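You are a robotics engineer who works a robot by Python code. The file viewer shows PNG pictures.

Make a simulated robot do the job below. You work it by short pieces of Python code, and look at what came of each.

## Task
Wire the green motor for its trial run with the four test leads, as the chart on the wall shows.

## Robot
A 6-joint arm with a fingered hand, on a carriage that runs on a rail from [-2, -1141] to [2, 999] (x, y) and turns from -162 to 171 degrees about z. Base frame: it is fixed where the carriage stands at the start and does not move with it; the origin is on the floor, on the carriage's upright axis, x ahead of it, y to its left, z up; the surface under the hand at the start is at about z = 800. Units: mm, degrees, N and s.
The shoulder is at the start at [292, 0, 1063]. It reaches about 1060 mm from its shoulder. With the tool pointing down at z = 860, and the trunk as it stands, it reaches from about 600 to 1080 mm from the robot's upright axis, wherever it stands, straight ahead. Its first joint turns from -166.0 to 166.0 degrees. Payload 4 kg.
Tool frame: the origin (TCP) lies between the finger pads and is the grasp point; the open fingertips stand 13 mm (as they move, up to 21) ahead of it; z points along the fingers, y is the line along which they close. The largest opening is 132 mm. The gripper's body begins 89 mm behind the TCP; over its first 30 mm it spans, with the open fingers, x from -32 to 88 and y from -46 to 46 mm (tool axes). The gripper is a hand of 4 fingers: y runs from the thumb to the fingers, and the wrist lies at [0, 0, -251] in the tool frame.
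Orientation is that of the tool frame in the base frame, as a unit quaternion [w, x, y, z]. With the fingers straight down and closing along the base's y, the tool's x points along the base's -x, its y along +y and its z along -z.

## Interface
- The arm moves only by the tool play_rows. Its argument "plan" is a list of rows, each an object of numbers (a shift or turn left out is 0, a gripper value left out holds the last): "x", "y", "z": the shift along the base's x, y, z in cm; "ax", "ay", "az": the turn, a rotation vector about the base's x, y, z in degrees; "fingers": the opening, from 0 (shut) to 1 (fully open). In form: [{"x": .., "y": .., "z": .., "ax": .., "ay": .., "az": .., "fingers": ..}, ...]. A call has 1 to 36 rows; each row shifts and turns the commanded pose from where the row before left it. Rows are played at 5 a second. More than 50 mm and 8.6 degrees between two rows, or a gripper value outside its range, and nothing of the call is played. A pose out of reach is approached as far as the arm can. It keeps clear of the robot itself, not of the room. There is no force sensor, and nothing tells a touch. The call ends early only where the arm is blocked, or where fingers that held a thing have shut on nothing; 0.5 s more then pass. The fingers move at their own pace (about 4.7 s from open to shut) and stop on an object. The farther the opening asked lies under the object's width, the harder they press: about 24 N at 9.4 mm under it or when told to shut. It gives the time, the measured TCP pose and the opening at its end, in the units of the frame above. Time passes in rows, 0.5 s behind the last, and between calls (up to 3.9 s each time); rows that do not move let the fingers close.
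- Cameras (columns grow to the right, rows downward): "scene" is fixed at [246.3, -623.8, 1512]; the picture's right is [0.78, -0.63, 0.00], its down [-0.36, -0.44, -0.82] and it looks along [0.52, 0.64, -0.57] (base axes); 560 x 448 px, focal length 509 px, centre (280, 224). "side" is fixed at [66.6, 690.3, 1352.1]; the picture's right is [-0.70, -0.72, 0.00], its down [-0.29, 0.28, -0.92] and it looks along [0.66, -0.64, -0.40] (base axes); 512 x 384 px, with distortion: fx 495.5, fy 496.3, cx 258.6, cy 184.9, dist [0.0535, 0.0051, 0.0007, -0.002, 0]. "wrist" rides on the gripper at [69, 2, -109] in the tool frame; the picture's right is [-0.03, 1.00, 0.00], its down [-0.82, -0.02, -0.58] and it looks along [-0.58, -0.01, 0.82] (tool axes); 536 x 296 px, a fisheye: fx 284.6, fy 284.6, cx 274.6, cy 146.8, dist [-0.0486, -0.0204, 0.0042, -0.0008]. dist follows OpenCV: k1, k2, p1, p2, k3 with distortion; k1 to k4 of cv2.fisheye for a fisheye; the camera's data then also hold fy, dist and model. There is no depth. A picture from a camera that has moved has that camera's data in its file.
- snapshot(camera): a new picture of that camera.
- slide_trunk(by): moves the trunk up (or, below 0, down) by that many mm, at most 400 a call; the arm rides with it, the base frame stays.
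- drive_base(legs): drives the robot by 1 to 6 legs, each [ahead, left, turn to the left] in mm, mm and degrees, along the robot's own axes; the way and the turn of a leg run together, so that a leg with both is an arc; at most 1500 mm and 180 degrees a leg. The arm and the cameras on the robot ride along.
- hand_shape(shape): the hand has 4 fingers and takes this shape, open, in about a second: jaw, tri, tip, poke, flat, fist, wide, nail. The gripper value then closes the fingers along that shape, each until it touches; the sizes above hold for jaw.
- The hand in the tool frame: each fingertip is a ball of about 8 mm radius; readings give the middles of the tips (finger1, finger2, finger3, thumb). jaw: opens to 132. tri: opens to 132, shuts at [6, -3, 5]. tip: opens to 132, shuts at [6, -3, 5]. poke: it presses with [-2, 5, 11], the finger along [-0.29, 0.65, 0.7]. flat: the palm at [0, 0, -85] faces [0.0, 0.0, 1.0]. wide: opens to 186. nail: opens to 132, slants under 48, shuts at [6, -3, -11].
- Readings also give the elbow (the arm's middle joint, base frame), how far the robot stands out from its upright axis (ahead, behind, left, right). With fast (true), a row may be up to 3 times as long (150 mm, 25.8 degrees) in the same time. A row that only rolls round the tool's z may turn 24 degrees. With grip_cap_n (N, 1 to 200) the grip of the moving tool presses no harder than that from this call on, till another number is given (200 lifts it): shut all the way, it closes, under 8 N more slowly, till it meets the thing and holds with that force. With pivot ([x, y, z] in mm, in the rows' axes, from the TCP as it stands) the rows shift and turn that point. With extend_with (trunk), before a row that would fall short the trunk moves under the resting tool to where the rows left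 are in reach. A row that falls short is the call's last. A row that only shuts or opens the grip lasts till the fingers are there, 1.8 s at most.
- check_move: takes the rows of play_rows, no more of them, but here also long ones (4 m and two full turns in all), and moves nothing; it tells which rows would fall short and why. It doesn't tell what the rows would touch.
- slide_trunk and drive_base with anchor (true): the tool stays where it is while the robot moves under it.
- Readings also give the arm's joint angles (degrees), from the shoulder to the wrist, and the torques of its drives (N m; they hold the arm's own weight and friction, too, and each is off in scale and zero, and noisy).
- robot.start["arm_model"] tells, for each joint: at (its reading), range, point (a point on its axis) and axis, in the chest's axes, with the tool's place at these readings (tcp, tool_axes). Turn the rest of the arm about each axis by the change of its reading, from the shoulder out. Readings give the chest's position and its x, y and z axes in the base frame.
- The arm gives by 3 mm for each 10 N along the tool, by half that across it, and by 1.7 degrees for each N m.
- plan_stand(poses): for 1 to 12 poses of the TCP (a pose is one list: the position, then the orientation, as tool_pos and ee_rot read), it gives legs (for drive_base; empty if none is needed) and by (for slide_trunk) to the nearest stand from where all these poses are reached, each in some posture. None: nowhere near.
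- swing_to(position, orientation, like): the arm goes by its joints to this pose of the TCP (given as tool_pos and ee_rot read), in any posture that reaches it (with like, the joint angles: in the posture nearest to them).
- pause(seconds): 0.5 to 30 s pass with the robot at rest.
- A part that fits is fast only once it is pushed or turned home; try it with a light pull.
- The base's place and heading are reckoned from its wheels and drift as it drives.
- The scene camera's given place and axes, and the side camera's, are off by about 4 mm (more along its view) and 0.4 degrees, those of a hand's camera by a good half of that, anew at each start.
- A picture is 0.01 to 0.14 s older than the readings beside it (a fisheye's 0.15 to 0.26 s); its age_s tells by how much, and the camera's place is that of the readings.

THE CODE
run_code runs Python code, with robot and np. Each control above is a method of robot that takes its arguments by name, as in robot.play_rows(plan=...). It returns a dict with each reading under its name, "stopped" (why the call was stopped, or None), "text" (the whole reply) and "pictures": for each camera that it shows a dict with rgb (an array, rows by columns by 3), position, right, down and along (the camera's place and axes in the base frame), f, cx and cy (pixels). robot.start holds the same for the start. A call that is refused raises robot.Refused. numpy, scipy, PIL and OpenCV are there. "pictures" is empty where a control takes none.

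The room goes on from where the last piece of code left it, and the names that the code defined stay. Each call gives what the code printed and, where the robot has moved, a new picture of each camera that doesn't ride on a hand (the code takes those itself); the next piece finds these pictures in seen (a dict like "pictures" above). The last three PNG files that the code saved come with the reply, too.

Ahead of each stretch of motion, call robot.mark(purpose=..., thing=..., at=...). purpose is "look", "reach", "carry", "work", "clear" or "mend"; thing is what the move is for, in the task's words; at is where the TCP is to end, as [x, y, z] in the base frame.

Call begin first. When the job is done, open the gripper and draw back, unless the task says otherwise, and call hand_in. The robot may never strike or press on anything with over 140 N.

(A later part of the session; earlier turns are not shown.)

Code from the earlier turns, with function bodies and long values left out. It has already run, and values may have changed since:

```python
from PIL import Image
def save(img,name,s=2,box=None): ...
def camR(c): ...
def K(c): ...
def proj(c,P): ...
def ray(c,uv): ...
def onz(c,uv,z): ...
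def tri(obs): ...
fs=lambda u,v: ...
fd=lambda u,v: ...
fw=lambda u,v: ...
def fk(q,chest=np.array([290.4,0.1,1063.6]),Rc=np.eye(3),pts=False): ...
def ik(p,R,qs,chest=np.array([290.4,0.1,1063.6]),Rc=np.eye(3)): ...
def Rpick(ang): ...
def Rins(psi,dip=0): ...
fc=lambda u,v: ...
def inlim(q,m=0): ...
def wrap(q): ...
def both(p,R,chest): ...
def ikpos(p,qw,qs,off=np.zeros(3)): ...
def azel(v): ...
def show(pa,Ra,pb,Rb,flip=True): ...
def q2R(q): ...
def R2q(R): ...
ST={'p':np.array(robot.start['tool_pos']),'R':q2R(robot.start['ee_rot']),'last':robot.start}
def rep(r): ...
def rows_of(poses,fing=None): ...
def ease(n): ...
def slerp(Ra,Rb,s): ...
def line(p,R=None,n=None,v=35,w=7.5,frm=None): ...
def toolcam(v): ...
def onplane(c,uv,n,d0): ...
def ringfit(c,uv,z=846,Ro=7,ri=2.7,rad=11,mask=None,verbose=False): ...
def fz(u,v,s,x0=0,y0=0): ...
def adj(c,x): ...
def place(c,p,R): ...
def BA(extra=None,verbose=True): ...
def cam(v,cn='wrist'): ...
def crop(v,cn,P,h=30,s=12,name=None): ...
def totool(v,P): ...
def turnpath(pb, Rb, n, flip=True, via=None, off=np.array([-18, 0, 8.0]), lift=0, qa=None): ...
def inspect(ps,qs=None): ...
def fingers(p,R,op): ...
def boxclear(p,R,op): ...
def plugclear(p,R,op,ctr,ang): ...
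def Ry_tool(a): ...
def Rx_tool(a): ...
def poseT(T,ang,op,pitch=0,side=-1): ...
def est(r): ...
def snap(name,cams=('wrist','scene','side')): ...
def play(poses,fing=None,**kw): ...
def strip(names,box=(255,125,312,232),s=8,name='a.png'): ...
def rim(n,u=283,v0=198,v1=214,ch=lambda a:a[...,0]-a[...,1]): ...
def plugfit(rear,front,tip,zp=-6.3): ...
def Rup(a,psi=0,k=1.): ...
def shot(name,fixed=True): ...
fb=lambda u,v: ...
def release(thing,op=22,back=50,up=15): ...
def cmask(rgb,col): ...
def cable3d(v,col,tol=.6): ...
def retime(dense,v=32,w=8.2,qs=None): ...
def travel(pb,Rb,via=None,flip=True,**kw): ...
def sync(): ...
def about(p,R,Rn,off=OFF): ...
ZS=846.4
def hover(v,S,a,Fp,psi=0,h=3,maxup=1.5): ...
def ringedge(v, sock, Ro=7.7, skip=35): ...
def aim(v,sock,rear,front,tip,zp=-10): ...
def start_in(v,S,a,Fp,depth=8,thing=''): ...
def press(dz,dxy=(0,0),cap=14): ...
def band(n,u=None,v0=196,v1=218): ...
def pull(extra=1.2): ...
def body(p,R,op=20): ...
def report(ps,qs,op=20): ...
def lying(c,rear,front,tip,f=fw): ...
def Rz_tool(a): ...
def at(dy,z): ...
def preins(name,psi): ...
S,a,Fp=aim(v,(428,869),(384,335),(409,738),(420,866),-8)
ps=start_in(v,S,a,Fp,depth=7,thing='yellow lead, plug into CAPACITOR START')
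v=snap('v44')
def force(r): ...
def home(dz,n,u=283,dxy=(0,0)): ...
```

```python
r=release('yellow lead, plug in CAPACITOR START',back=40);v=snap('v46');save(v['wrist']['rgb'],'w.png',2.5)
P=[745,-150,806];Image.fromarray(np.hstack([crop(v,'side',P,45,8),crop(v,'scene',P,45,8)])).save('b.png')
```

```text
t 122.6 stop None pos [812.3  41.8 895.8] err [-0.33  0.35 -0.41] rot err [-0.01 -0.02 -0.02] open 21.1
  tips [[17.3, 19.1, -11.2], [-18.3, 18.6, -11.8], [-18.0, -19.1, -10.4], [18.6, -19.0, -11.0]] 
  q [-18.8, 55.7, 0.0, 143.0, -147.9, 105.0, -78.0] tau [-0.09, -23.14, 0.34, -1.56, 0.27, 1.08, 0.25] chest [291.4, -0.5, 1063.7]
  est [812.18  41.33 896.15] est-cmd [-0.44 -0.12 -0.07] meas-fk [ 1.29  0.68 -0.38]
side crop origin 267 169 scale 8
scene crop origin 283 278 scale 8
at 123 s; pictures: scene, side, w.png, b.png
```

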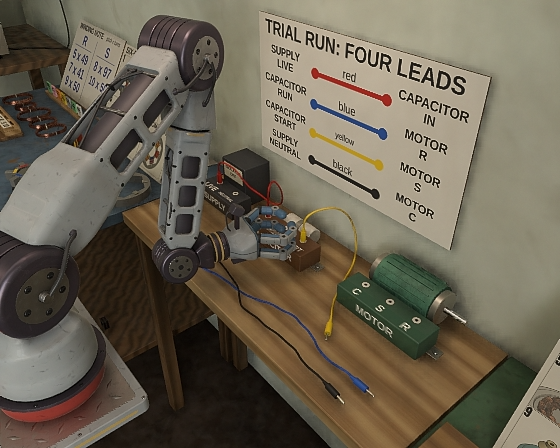

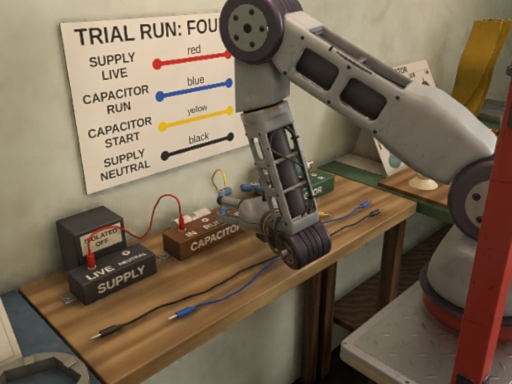

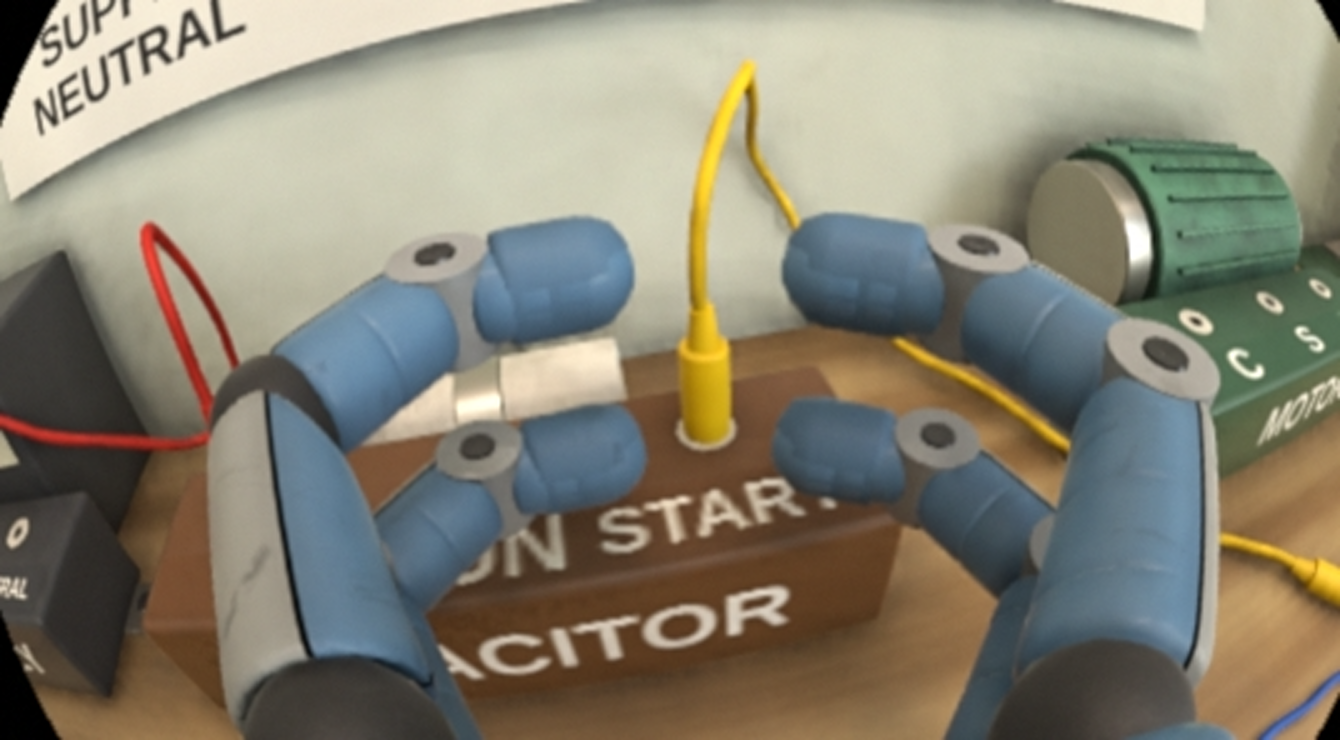

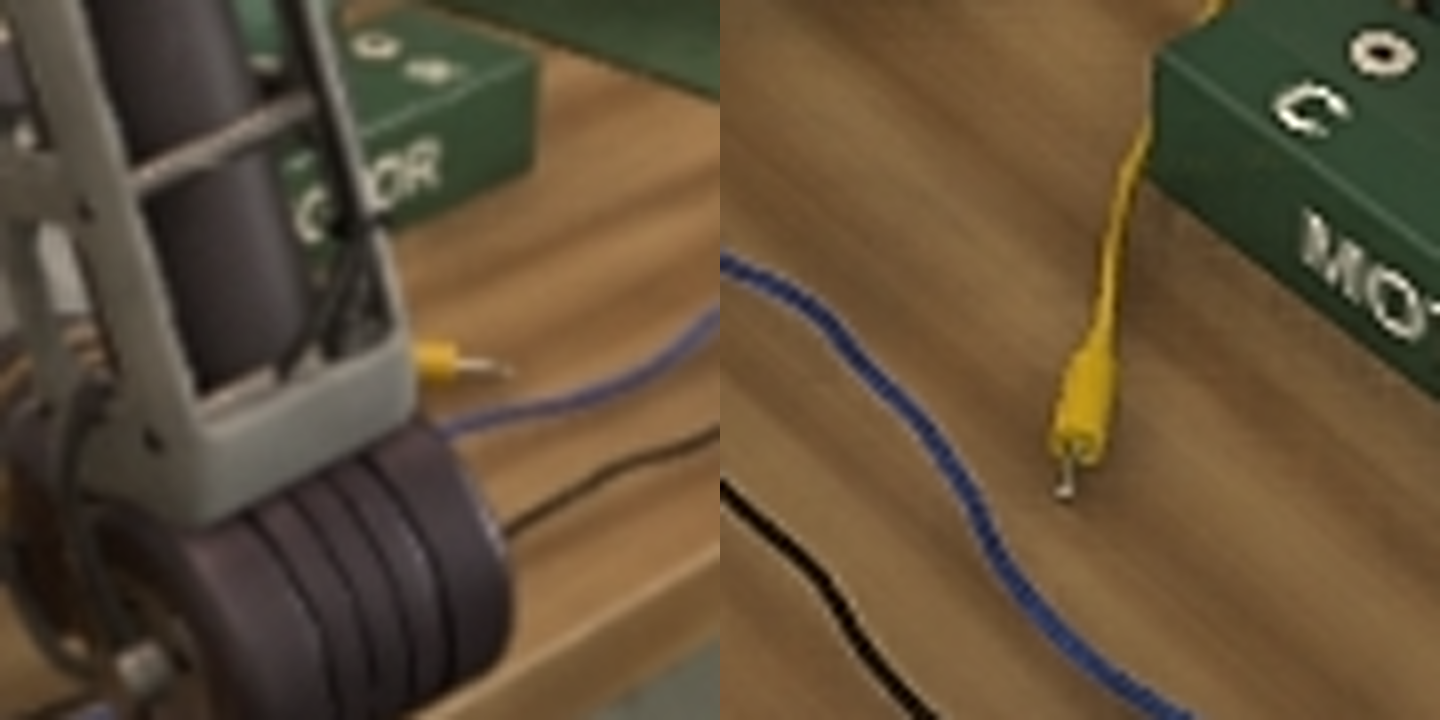

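```python
cs=cam(v,'scene');Q=[onz(cs,fz(u[0]-720,u[1],8,283,278),807.3) for u in[(1064,497),(1086,402),(1103,328)]];print(Q)
print(tri([(cs,fz(1064-720,497,8,283,278)),(cam(v,'side'),fz(516,372,8,267,169))]))
print([onz(cs,fz(u[0]-720,u[1],8,283,278),805) for u in[(1107,290),(1112,250),(1125,190)]])
d=Q[0]-Q[2];ang=np.degrees(np.arctan2(d[1],d[0]));ctr=Q[1];print(ang)
BOX=[((803.5,254,800),(866,402,845.5)),((803.5,0,800),(866,197,845.5)),((803.5,-310,800),(866,-111,845.5)),((866,275,800),(935,380,905))]
for da in(0,4):
  for dy in(0,-3,-6):
    R=Rpick(ang+da);p=ctr+R[:,0]*22+R[:,1]*dy;p[2]=798.2;print(da,dy,boxclear(p,R,16),boxclear(p,R,13))
```

```text
[array([ 711.85, -179.02,  807.3 ]), array([ 736.04, -160.92,  807.3 ]), array([ 755.75, -146.14,  807.3 ])]
(array([ 711.26, -179.16,  806.89]), array([-0.2 ,  0.36, -0.36, -0.4 ]))
[array([ 767.03, -135.99,  805.  ]), array([ 777.5 , -126.88,  805.  ]), array([ 794.72, -113.67,  805.  ])]
-143.16199372606113
0 0 -4.894239006899975 -4.295368825507933
0 -3 -3.164419592624883 -2.549330841744635
0 -6 -1.4003022895304493 -0.7790941657866108
4 0 -5.954278972996994 -5.332151517405832
4 -3 -4.125282656906011 -3.4614790529198833
4 -6 -2.2156803114735775 -1.5404606121779771
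at 123 s; pictures: none, as the robot has not moved
```

```python
def pinch(ctr,ang,back=4,da=0,dy=0,pitch=0,z=798.2):
    R0=Rpick(ang);R=Rpick(ang+da)@Ry_tool(pitch);G=ctr+R0[:,0]*back+R0[:,1]*dy;G[2]=z+11
    return G-R@[-18,0,-11],R
for back in(2,3):
 for pitch in(0,3,5):
  print(back,pitch,[[round(boxclear(*pinch(ctr,ang,back,da,dy,pitch),15),1).item() for dy in(0,-2,-4)] for da in(0,-5,-10)])
sync()
pb,Rb=pinch(ctr,ang,2.5,-6,0,3,826)
ps,qs=travel(pb,Rb,via=[[795,45,925],[775,-90,935]],w=12);print(report(ps,qs),qs[-1]);print([(p.round().tolist()) for p,R in ps[::3]])
```

```text
2 0 [[-3.2, -2.0, -0.8], [-1.1, 0.0, 1.2], [1.3, 2.5, 3.7]]
2 3 [[-1.0, 0.1, 1.2], [1.0, 2.1, 3.3], [3.5, 4.6, 5.8]]
2 5 [[0.3, 1.5, 2.7], [2.4, 3.6, 4.7], [4.9, 6.1, 7.3]]
3 0 [[-3.9, -2.8, -1.6], [-1.9, -0.7, 0.4], [0.5, 1.7, 2.9]]
3 3 [[-1.8, -0.7, 0.4], [0.2, 1.4, 2.5], [2.7, 3.8, 5.0]]
3 5 [[-0.4, 0.7, 1.9], [1.6, 2.8, 4.0], [4.1, 5.3, 6.5]]
28 q3max 142.5 lim True every row is in reach
[(853, 814), (860, 814), (867, 814), (869, 815), (868, 816), (866, 816), (865, 815), (865, 812), (866, 809), (868, 804), (871, 799), (875, 792), (874, 795), (873, 799), (872, 807), (872, 816), (872, 825), (871, 830), (869, 831), (866, 833), (863, 833), (860, 829), (855, 826), (849, 827), (842, 834), (836, 837), (831, 838), (828, 838)]
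True [ 19.11  33.9    0.   118.65   5.33  25.62  35.28]
[[811.0, 40.0, 899.0], [802.0, 23.0, 915.0], [788.0, -4.0, 919.0], [773.0, -28.0, 914.0], [762.0, -48.0, 904.0], [756.0, -65.0, 892.0], [755.0, -83.0, 879.0], [756.0, -106.0, 863.0], [756.0, -135.0, 841.0], [754.0, -150.0, 827.0]]
at 123 s; pictures: scene, side
```

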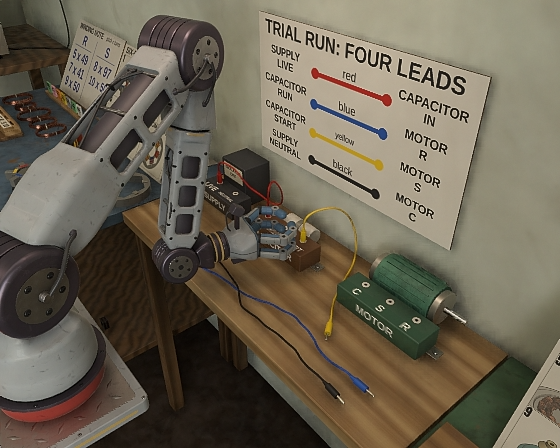

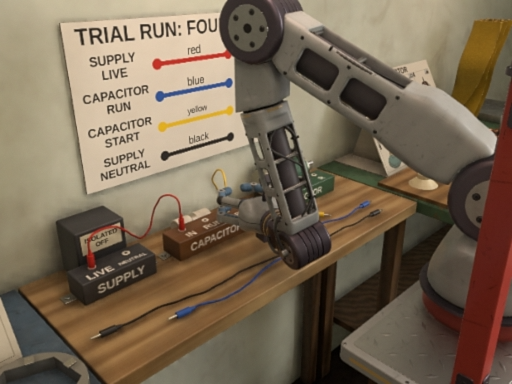

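```python
robot.mark(purpose='reach',thing='yellow lead, right plug',at=[float(pb[0]),float(pb[1]),798.])
r=play(ps+[ps[-1]]*2,16/132,fast=True)
v=snap('v47');save(v['wrist']['rgb'],'w.png',2.5)
```

```text
t 129.0 stop None pos [ 754.6 -150.   825.1] err [ 0.63 -0.09 -1.86] rot err [-0.02  0.14 -0.46] open 15.4
  tips [[18.3, 15.2, -11.4], [-17.2, 14.9, -11.3], [-17.9, -16.0, -10.5], [19.2, -15.7, -11.4]] 
  q [19.1, 33.9, 0.0, 118.8, 5.2, 25.5, 35.9] tau [-0.04, -22.79, 0.41, -6.45, 0.1, -0.16, 0.15] chest [291.5, -0.5, 1063.7]
  est [ 754.29 -149.91  826.01] est-cmd [ 0.32  0.01 -0.95] meas-fk [ 1.61 -0.26 -1.31]
at 129 s; pictures: scene, side, w.png
```

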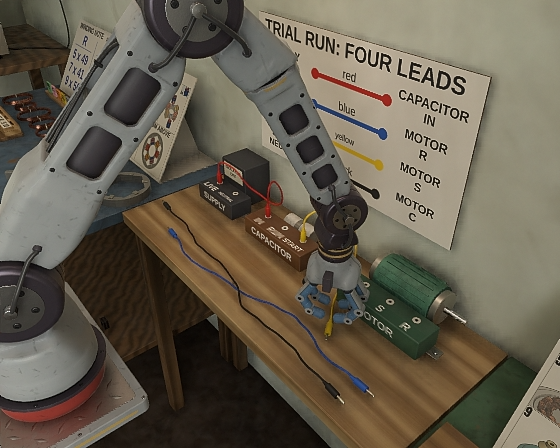

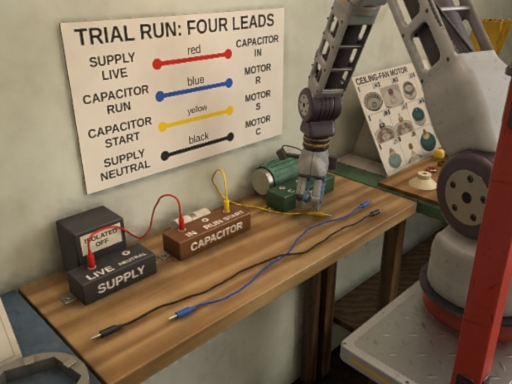

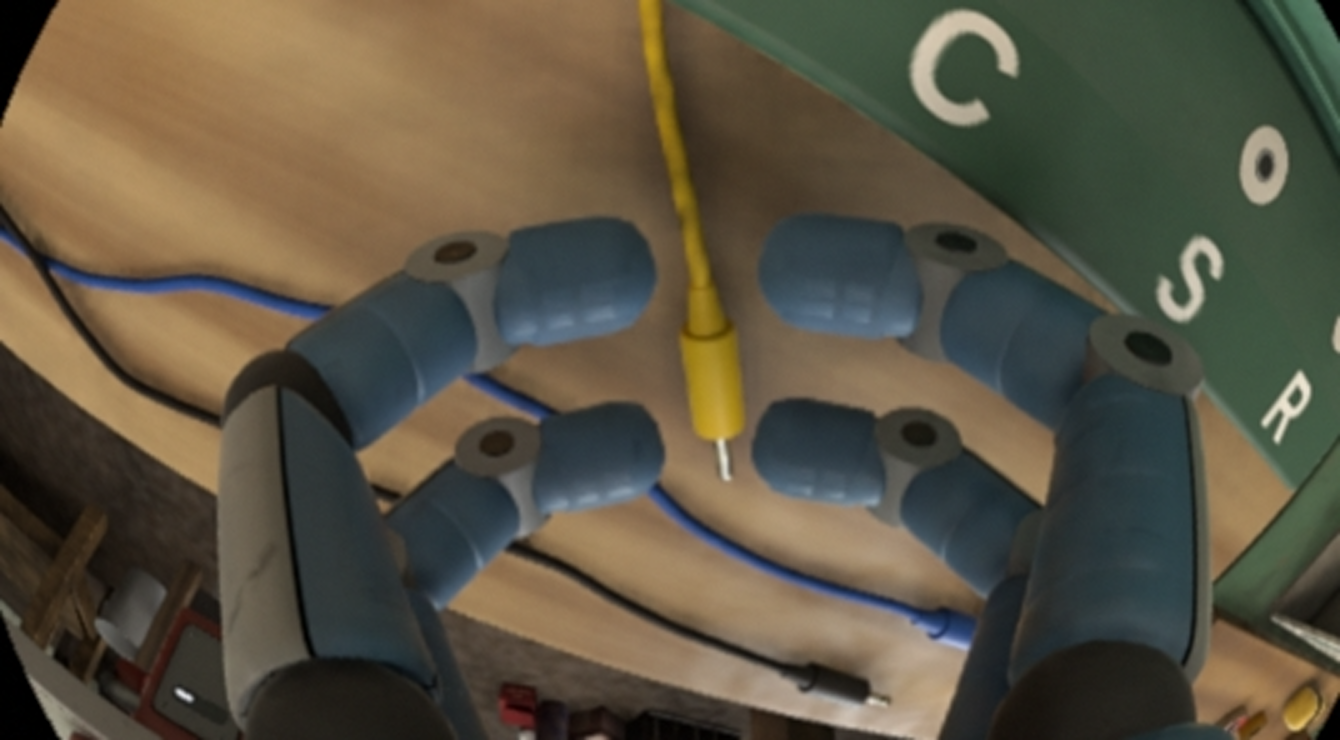

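```python
sync();c=cam(v);ctr,ang=lying(c,(709,337),(720,439),(727,479))
print('box edge',onz(c,fw(880,122),845.5),onz(c,fw(1020,218),845.5))
u=ringfit(c,fw(1264,165),z=ZS,Ro=7.8,rad=11);print(onz(c,u,ZS))
def descend(ctr,ang,back=4,da=0,dy=0,pitch=0,zf=797):
    return [pinch(ctr,ang,back,da,dy*k,pitch,z) for k,z in((0,823),(0,817),(0,810),(.3,804),(.8,800),(1,zf))]
def grab(ps,thing,at,op=None):
    r=play(ps+[ps[-1]],None if op is None else op/132);r=play([ps[-1]]*3,0,grip_cap_n=5)
    robot.mark(purpose='carry',thing=thing,at=at)
    ps=line(ST['p']+[0,0,28],n=5);return play(ps+[ps[-1]])
ps=descend(ctr,ang,3,-6,-1.5,2.5);cl=[round(boxclear(*x,15.5),1) for x in ps];print(cl)
if min(cl)>0.5:
    r=grab(ps,'yellow lead, right plug to MOTOR S',[853,-210,900]);v=shot('v48')
```

```text
ctr [ 737.14 -162.23  807.3 ] ang -144.0462895924548 len 26.181599489796653 16.26728082476901
box edge [ 803.63 -147.93  845.5 ] [ 804.09 -174.42  845.5 ]
[ 843.58 -211.7   846.4 ]
[np.float64(6.3), np.float64(4.7), np.float64(2.8), np.float64(1.4), np.float64(0.7), np.float64(0.1)]
at 129 s; pictures: none, as the robot has not moved
```

```python
ps=descend(ctr,ang,2.7,-8,-1.5,2.5);cl=[round(boxclear(*x,15.5),1) for x in ps];print(cl)
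r=grab(ps,'yellow lead, right plug to MOTOR S',[853,-210,900]);v=shot('v48')
```

```text
[np.float64(7.1), np.float64(5.6), np.float64(3.8), np.float64(2.5), np.float64(1.9), np.float64(1.4)]
t 130.5 stop None pos [ 754.2 -151.4  798.5] err [-0.55 -0.63  0.7 ] rot err [-0.34 -0.18 -0.2 ] open 15.6
  tips [[18.0, 15.6, -11.4], [-17.2, 14.9, -11.3], [-17.9, -16.0, -10.5], [19.2, -15.7, -11.4]] 
  q [19.0, 37.2, 0.0, 118.8, 4.4, 22.2, 39.2] tau [-0.08, -23.65, 0.27, -7.22, 0.11, -0.46, 0.14] chest [291.4, -0.5, 1063.7]
  est [ 753.72 -151.39  798.79] est-cmd [-1.03 -0.61  1.  ] meas-fk [ 1.9  -0.12 -0.29]
t 132.2 stop None pos [ 753.6 -151.6  797.5] err [-1.15 -0.83 -0.3 ] rot err [-0.26 -0.04 -0.05] open 0.4
  tips [[18.8, 6.0, -8.8], [-18.4, 11.5, -11.1], [-18.2, -11.2, -11.0], [18.7, -7.8, -9.5]] 
  q [19.0, 37.3, 0.0, 118.6, 4.4, 22.3, 39.1] tau [0.34, -23.41, 0.45, -6.26, 0.02, -0.08, 0.21] chest [291.4, -0.5, 1063.7]
  est [ 754.12 -151.67  798.29] est-cmd [-0.63 -0.89  0.5 ] meas-fk [ 0.23  0.01 -1.12]
t 133.5 stop None pos [ 753.9 -151.4  825. ] err [-0.85 -0.63 -0.8 ] rot err [-0.28  0.07 -0.05] open 0.2
  tips [[18.8, 6.0, -8.8], [-18.4, 11.5, -11.1], [-18.2, -11.2, -11.0], [18.5, -8.1, -8.9]] 
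  q [19.0, 34.1, 0.0, 118.6, 3.9, 25.5, 39.7] tau [0.31, -23.1, 0.24, -7.2, 0.05, -0.06, 0.16] chest [291.4, -0.5, 1063.7]
  est [ 754.25 -151.56  825.35] est-cmd [-0.51 -0.79 -0.45] meas-fk [ 0.52  0.17 -0.38]
side crop origin 294 176 scale 12
scene crop origin 296 295 scale 12
at 134 s; pictures: scene, side, w.png, b.png, a.png
```

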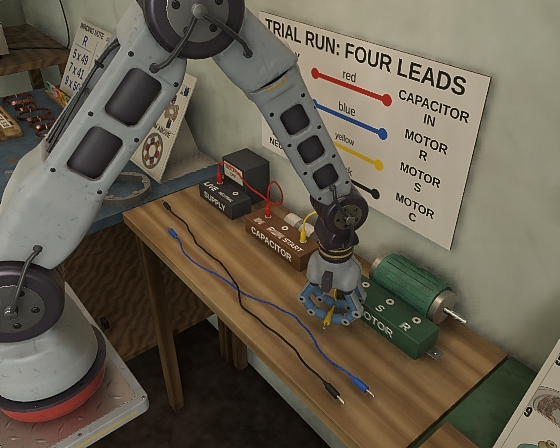

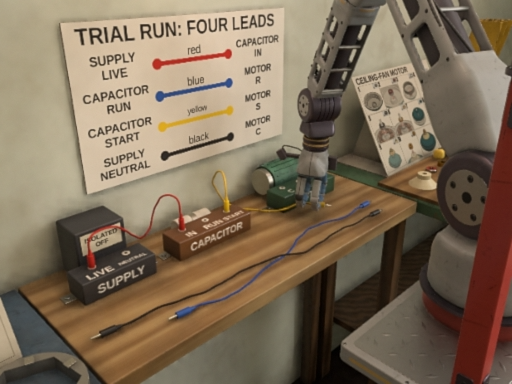

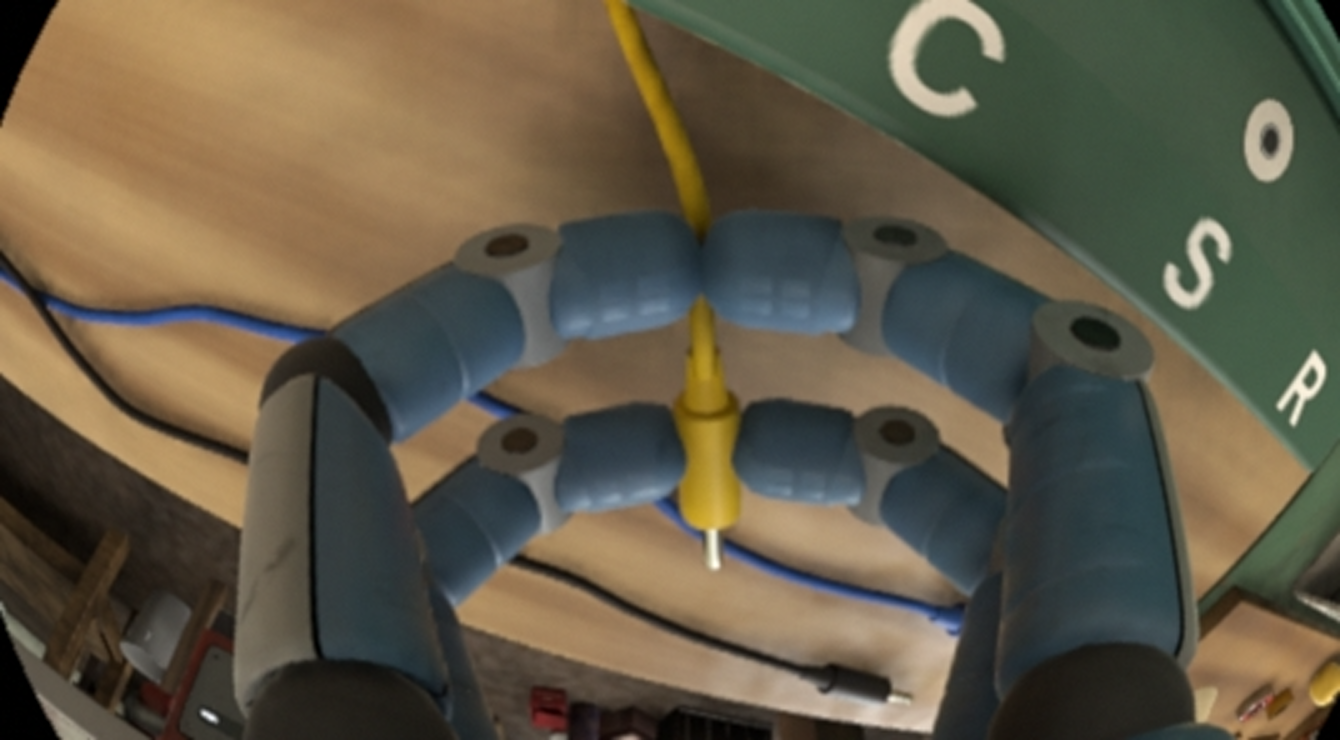

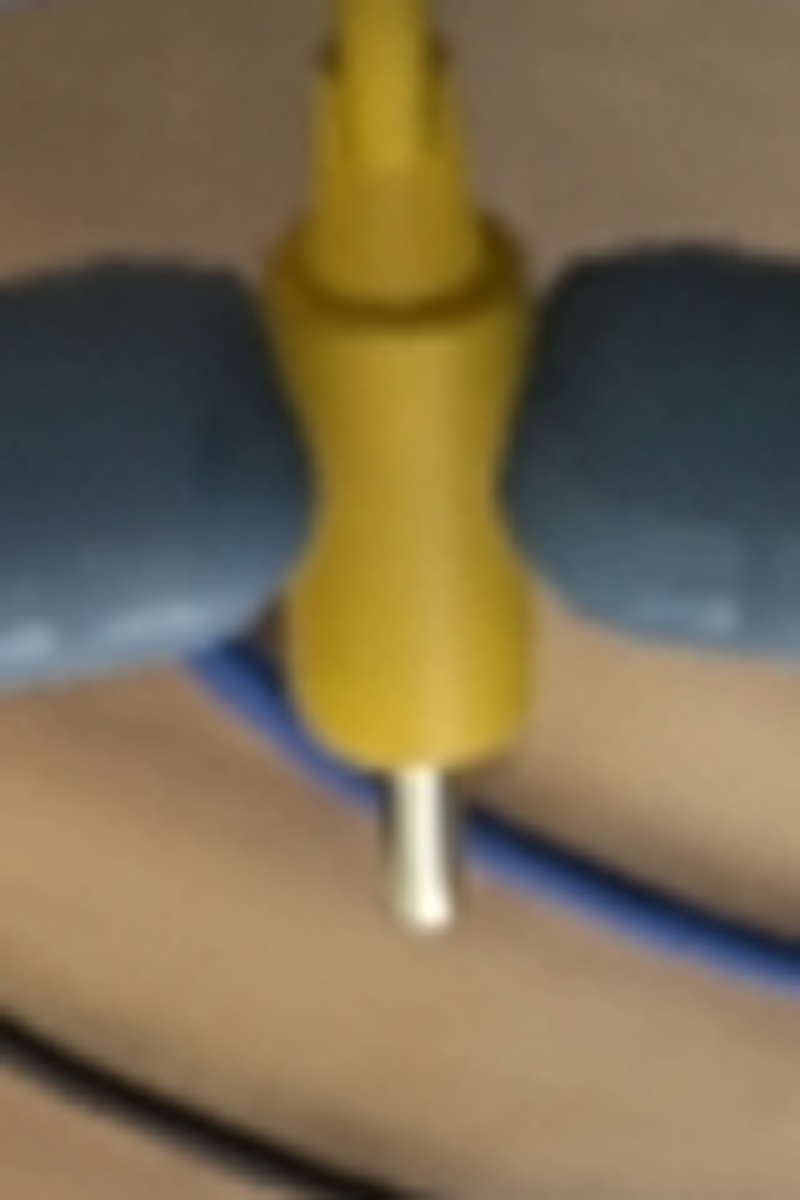

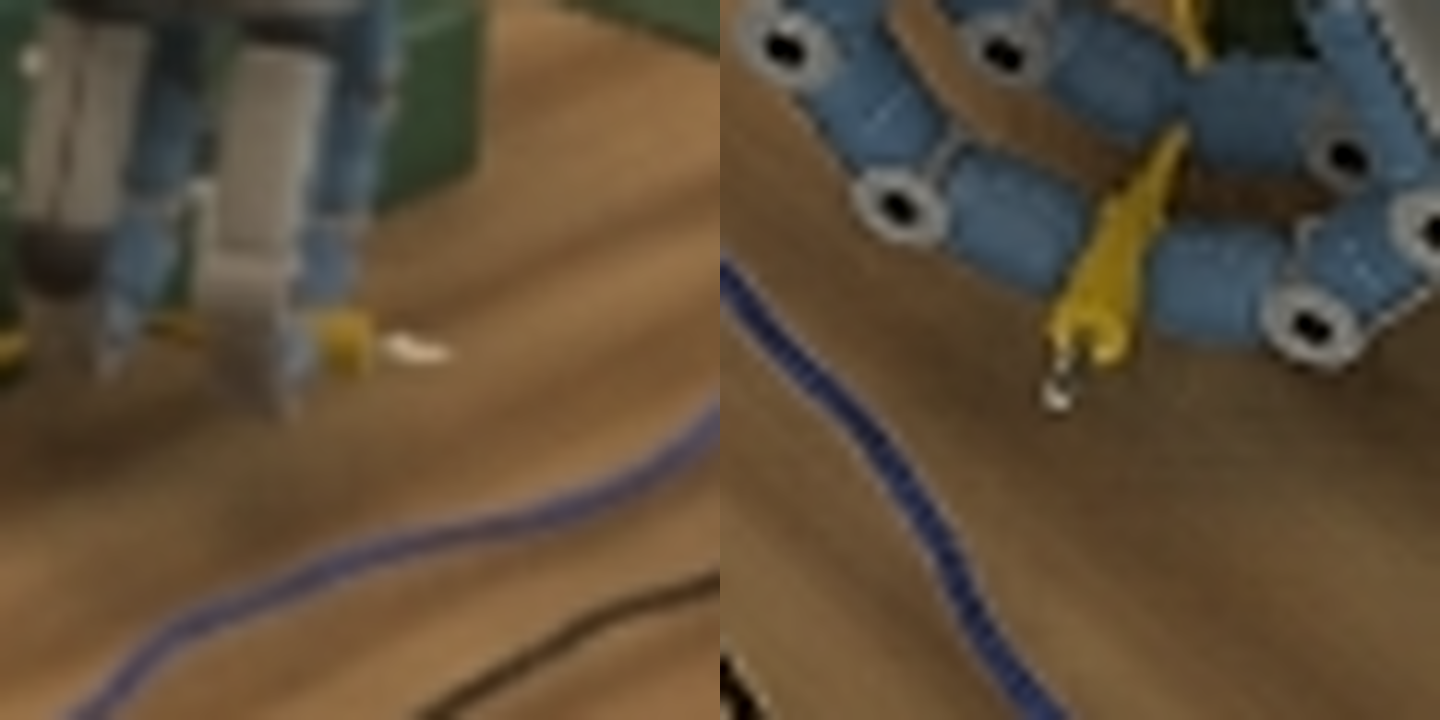

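```python
a,Fp=plugfit(fb(399,325),fb(413,772),fb(422,937),-9.5)
P,e=tri([(cam(v),fb(422,922)),(cam(v,'side'),fz(452,354,12,294,176)),(cam(v,'scene'),fz(1056-720,402,12,296,295))]);print(totool(v,P),e)
sync();pb,Rb=preins('S',0)
ps,qs=travel(pb,Rb,via=[[745,-160,910],[800,-185,925]],flip=False)
print([(p+R@[-51,0,-10]).round().tolist() for p,R in ps],qs[-1],[round(q[5]) for q in qs],min(boxclear(*x,6) for x in ps))
if report(ps,qs,6):
    r=play(ps+[ps[-1]]*2);v=shot('v49')
```

```text
s,y,pitch,yaw [15.88  0.03 -5.49  1.26] res [-0.07 -0.02  0.19  0.06 -0.12 -0.03] front [-33.8    0.37 -11.02] tip [-50.72   0.75 -12.64]
[-50.79   0.7  -12.42] [-0.26 -0.02  0.01 -0.52  0.63  0.43]
[[709.0, -176.0, 837.0], [710.0, -176.0, 843.0], [713.0, -176.0, 853.0], [717.0, -178.0, 863.0], [724.0, -180.0, 872.0], [733.0, -183.0, 879.0], [743.0, -186.0, 883.0], [754.0, -190.0, 886.0], [766.0, -193.0, 886.0], [778.0, -197.0, 884.0], [790.0, -201.0, 881.0], [801.0, -204.0, 877.0], [812.0, -207.0, 872.0], [820.0, -209.0, 869.0], [825.0, -210.0, 866.0], [827.0, -211.0, 864.0]] [ 35.5   51.93   0.   133.53 -35.63 -94.44  86.82] [23, 19, 13, 3, -6, -17, -27, -37, -47, -56, -66, -75, -83, -89, -93, -94] 12.46934312793655
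16 q3max 142.1 lim True every row is in reach
[(830, 838), (838, 833), (848, 826), (861, 817), (872, 807), (881, 798), (888, 803), (893, 808), (896, 814), (897, 819), (898, 824), (896, 828), (892, 832), (881, 834), (872, 835), (865, 835)]
t 137.3 stop None pos [ 836.  -210.1  915.3] err [-1.04  0.46 -0.11] rot err [ 0.16  0.   -0.32] open 0.0
  tips [[18.0, 6.0, -8.9], [-18.4, 11.5, -11.1], [-18.2, -11.2, -11.0], [18.8, -7.7, -9.7]] 
  q [35.5, 51.8, 0.0, 133.9, -35.3, -94.7, 86.9] tau [0.16, -24.47, 0.81, -3.16, 0.02, -1.21, 0.15] chest [291.5, -0.5, 1063.7]
  est [ 836.26 -210.58  916.1 ] est-cmd [-0.78 -0.02  0.69] meas-fk [ 0.67  0.7  -1.13]
side crop origin 272 140 scale 12
scene crop origin 357 260 scale 12
at 137 s; pictures: scene, side, w.png, b.png, a.png
```

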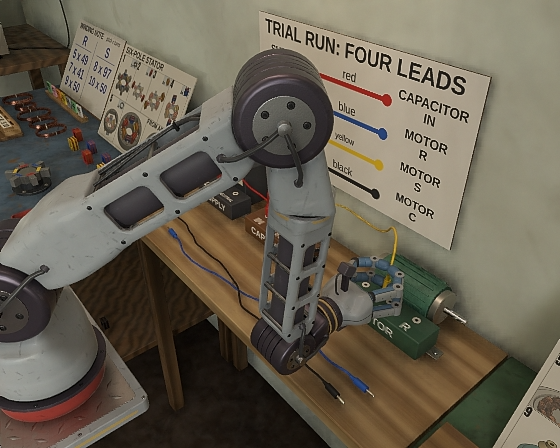

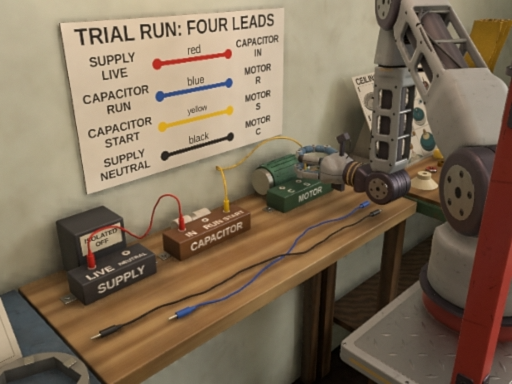

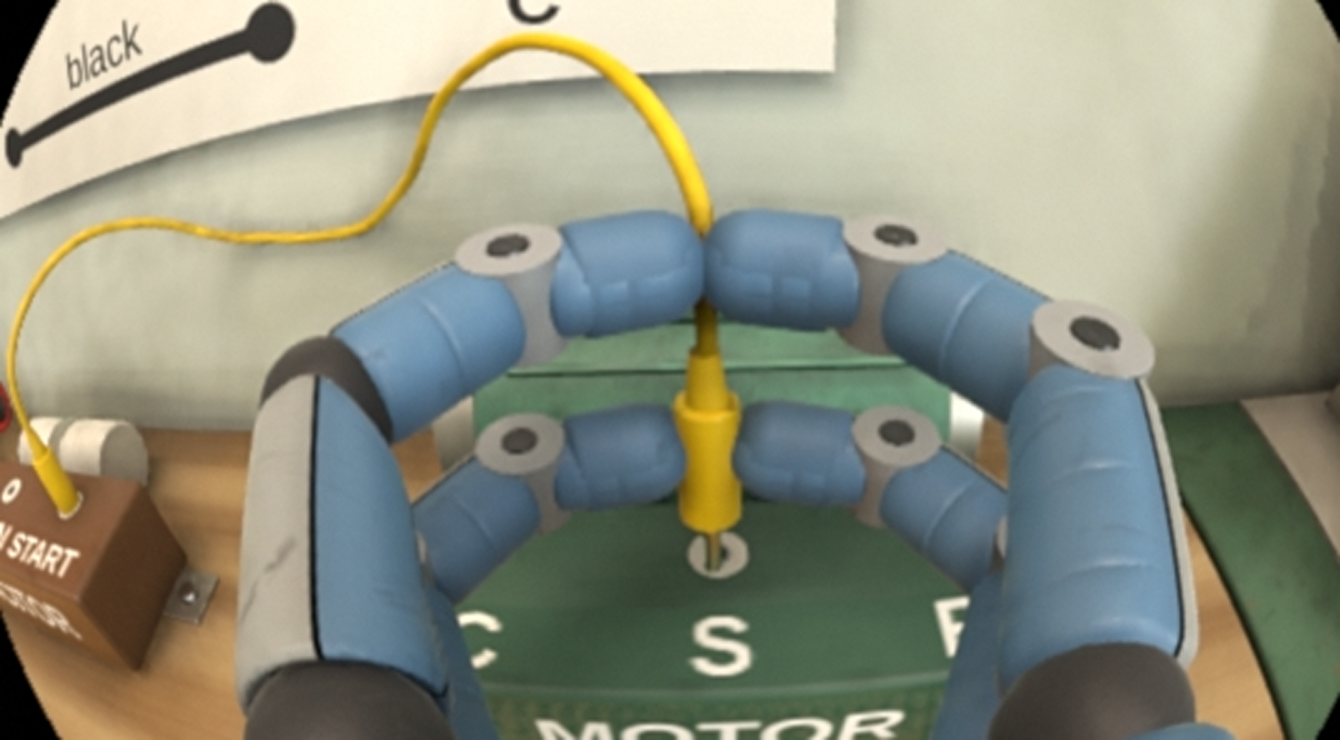

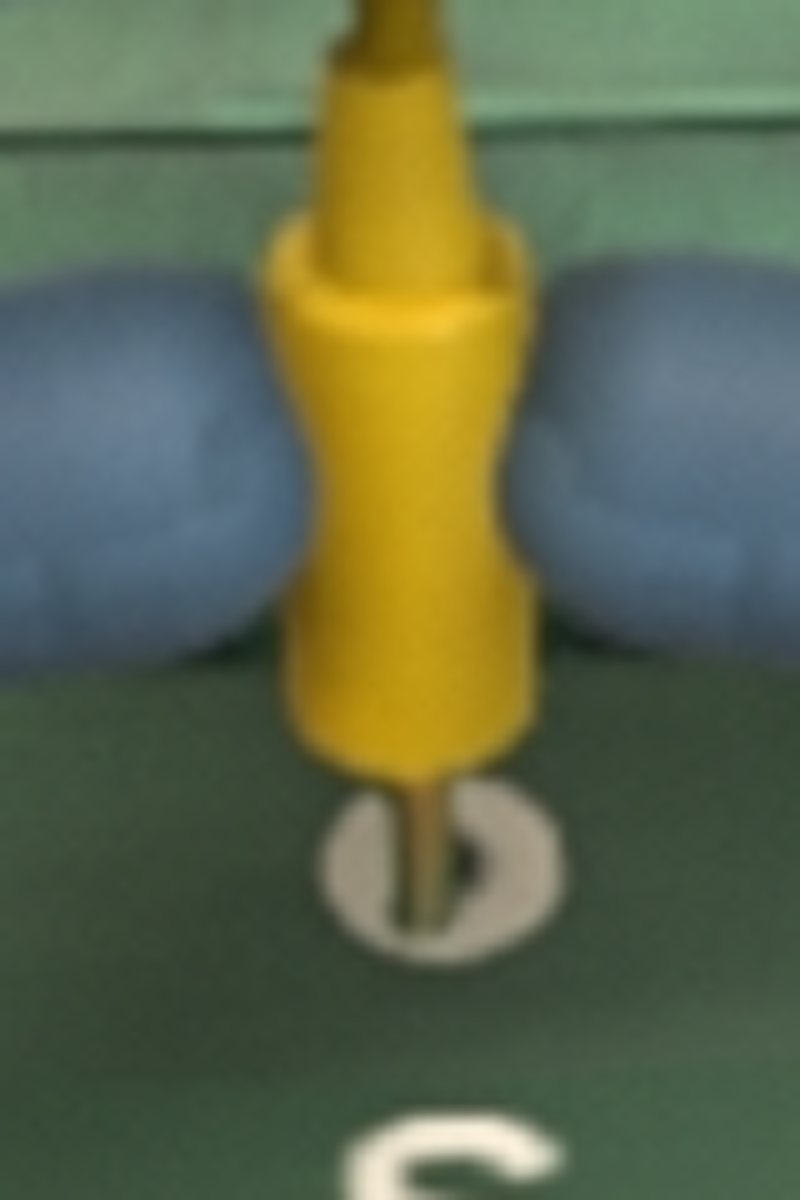

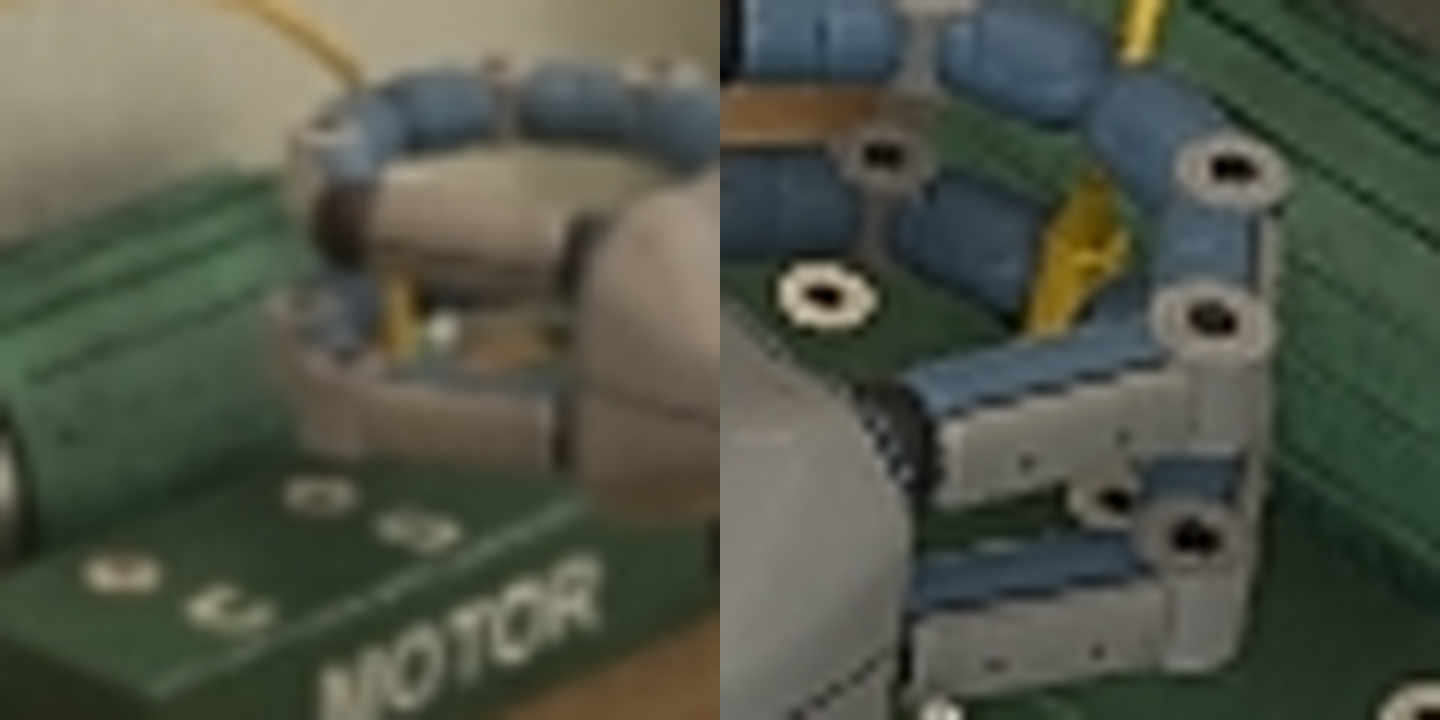

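```python
S,a,Fp=aim(v,(443,868),(399,325),(414,778),(422,943),-9.4)
r=hover(v,S,a,Fp,psi=0,h=2);v=shot('v50')
```

```text
ring [ 843.17 -213.01    7.64] n 37 sd 0.18 eye [ 842.95 -213.06]
s,y,pitch,yaw [16.15  0.03 -6.18  1.27] res [-0.04  0.05  0.12 -0.13 -0.08  0.07] front [-34.05   0.39 -11.14] tip [-50.95   0.76 -12.97]
socket [ 843.17 -213.01  846.4 ] tip [ 823.31 -211.11  865.14] diff [ 19.86  -1.9  -18.74] axis [-6.14 -1.04]
t 139.1 stop None pos [ 856.2 -213.9  900.1] err [ 1.44 -0.3   0.42] rot err [ 0.2   0.05 -0.32] open 0.0
  tips [[18.0, 6.0, -8.9], [-18.4, 11.5, -11.1], [-18.2, -11.2, -11.0], [18.8, -7.7, -9.7]] 
  q [34.1, 55.3, 0.0, 129.8, -34.0, -95.7, 88.7] tau [0.17, -26.27, 0.43, -3.23, 0.03, -1.13, 0.15] chest [291.5, -0.5, 1063.7]
  est [ 855.94 -213.45  900.42] est-cmd [1.18 0.15 0.74] meas-fk [ 1.53 -0.84 -0.34]
side crop origin 267 143 scale 12
scene crop origin 365 263 scale 12
at 139 s; pictures: scene, side, w.png, b.png, a.png
```

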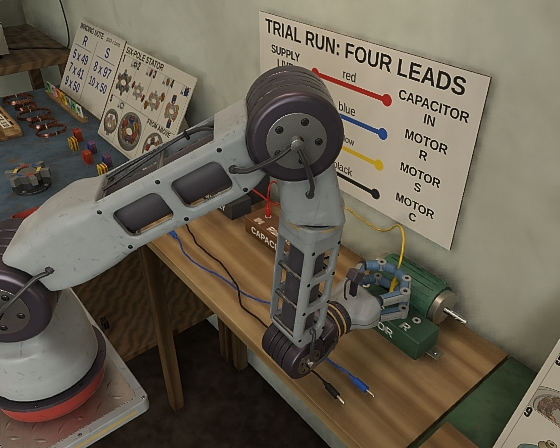

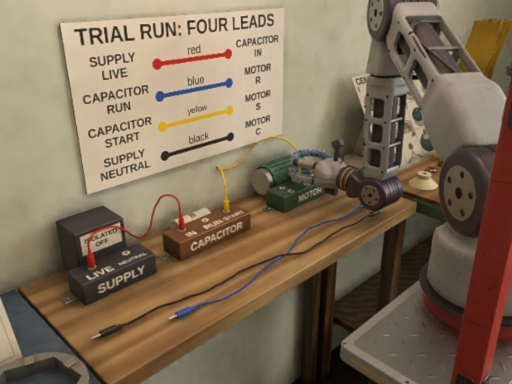

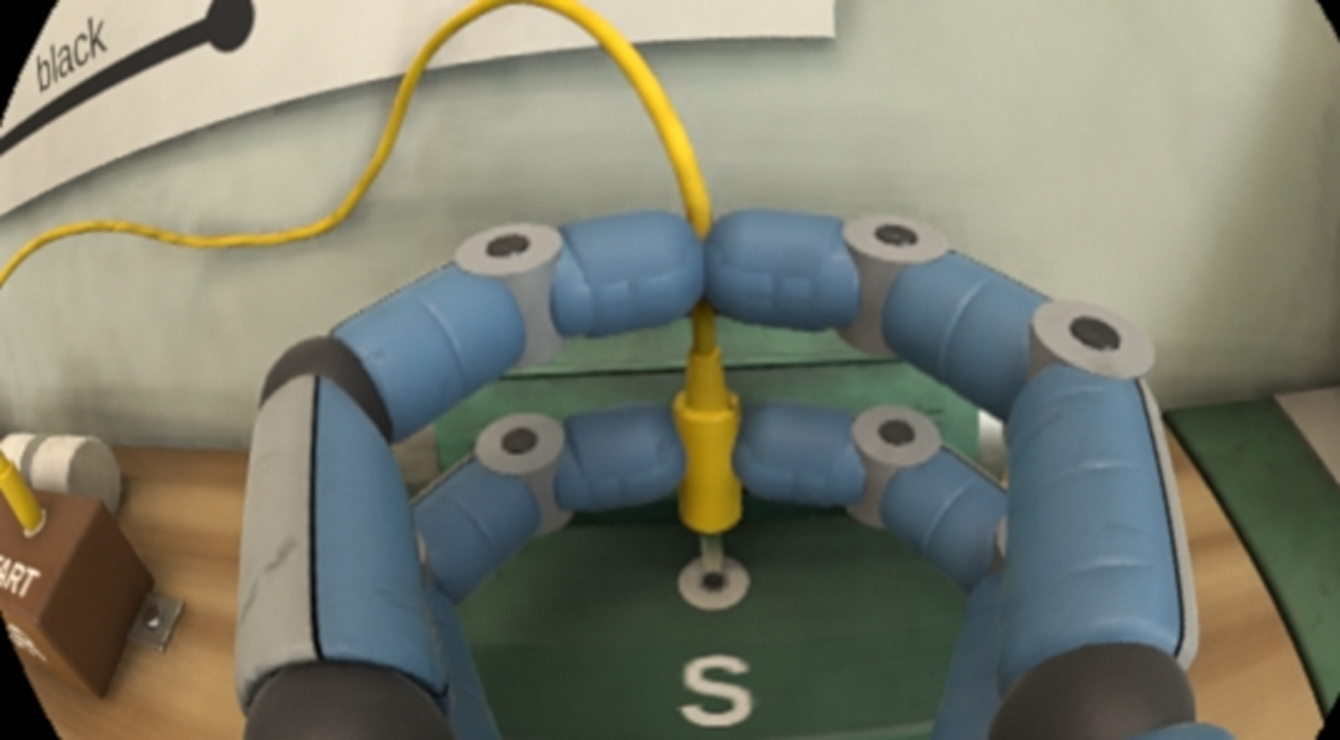

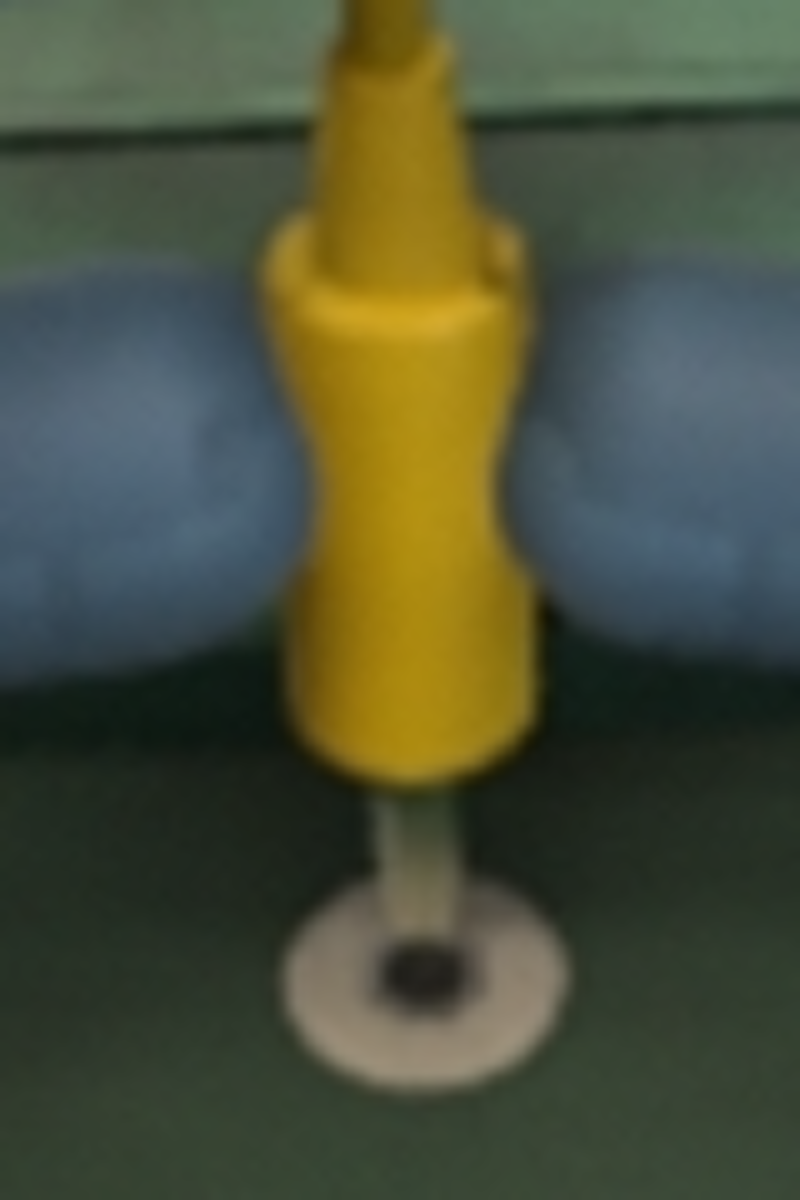

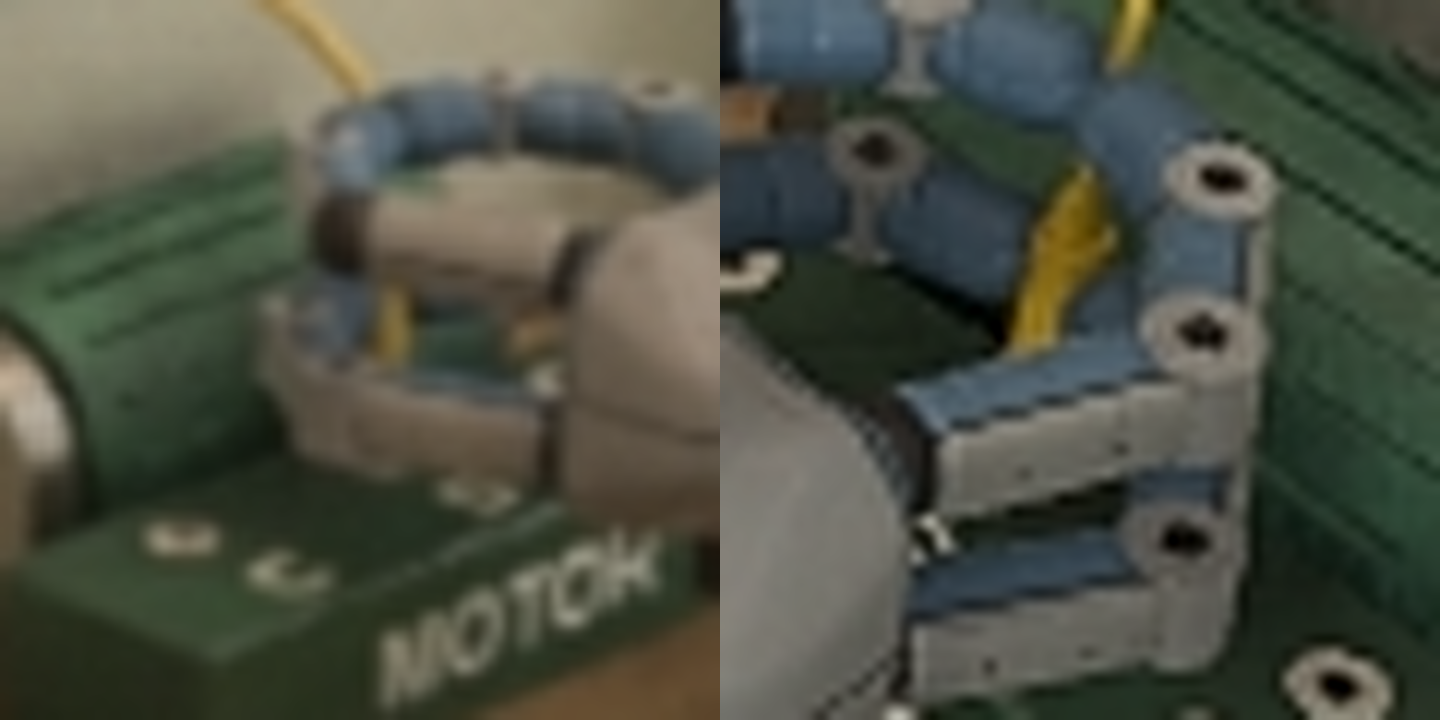

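```python
def start_in(v,S,a,Fp,depth=8,thing=''):
    ST['p']=v['p'].copy();R=ST['R'];T=v['p']+v['R']@(Fp+17*a);d=S-T
    G=v['p']+v['R']@(Fp+a*(-18-Fp[0])/a[0]);lean=(T-G)*[1,1,0];h=R[:,2]*[1,1,0]
    p0=ST['p']+d
    robot.mark(purpose='work',thing=thing,at=[float(x) for x in p0+lean-[0,0,18]])
    zs=[max(-1.,d[2]*.6),.7,2.8,5,depth]
    ps=[(p0+h*np.interp(z,[-1,.7,3,8],[-.6,.5,.5,0])+lean*np.interp(z,[0,2,4,8],[0,0,.15,1])-[0,0,z],R) for z in zs]
    print('lean',lean);return ps
S,a,Fp=aim(v,(425,976),(399,326),(414,785),(423,945),-9.4)
ps=start_in(v,S,a,Fp,thing='yellow lead, plug into MOTOR S');r=play(ps+[ps[-1]]);v=snap('v51');save(v['wrist']['rgb'],'b.png',10,(243,135,323,255));print(force(r))
```

```text
ring [ 843.26 -212.87    7.53] n 37 sd 0.06 eye [ 843.38 -212.93]
s,y,pitch,yaw [16.33  0.03 -6.42  1.32] res [-0.06  0.2   0.16 -0.5  -0.11  0.28] front [-34.22   0.41 -11.22] tip [-51.11   0.8  -13.12]
socket [ 843.26 -212.87  846.4 ] tip [ 844.13 -212.84  848.99] diff [-0.87 -0.03 -2.59] axis [-4.95  0.22]
lean [-2.88  0.13 -0.  ]
t 140.7 stop None pos [ 851.9 -213.   890.8] err [-0.29  0.36  0.97] rot err [ 0.2  -0.11 -0.32] open 0.1
  tips [[18.0, 6.0, -8.9], [-18.4, 11.5, -11.1], [-18.2, -11.2, -11.0], [18.8, -7.7, -9.7]] 
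  q [34.4, 57.0, 0.0, 129.5, -34.4, -96.9, 87.8] tau [0.0, -23.77, 0.63, -2.46, 0.0, -0.47, 0.14] chest [291.4, -0.5, 1063.7]
  est [ 851.96 -212.96  890.17] est-cmd [-0.23  0.4   0.34] meas-fk [ 1.01 -0.16  1.25]
3.1
at 141 s; pictures: scene, side, b.png
```

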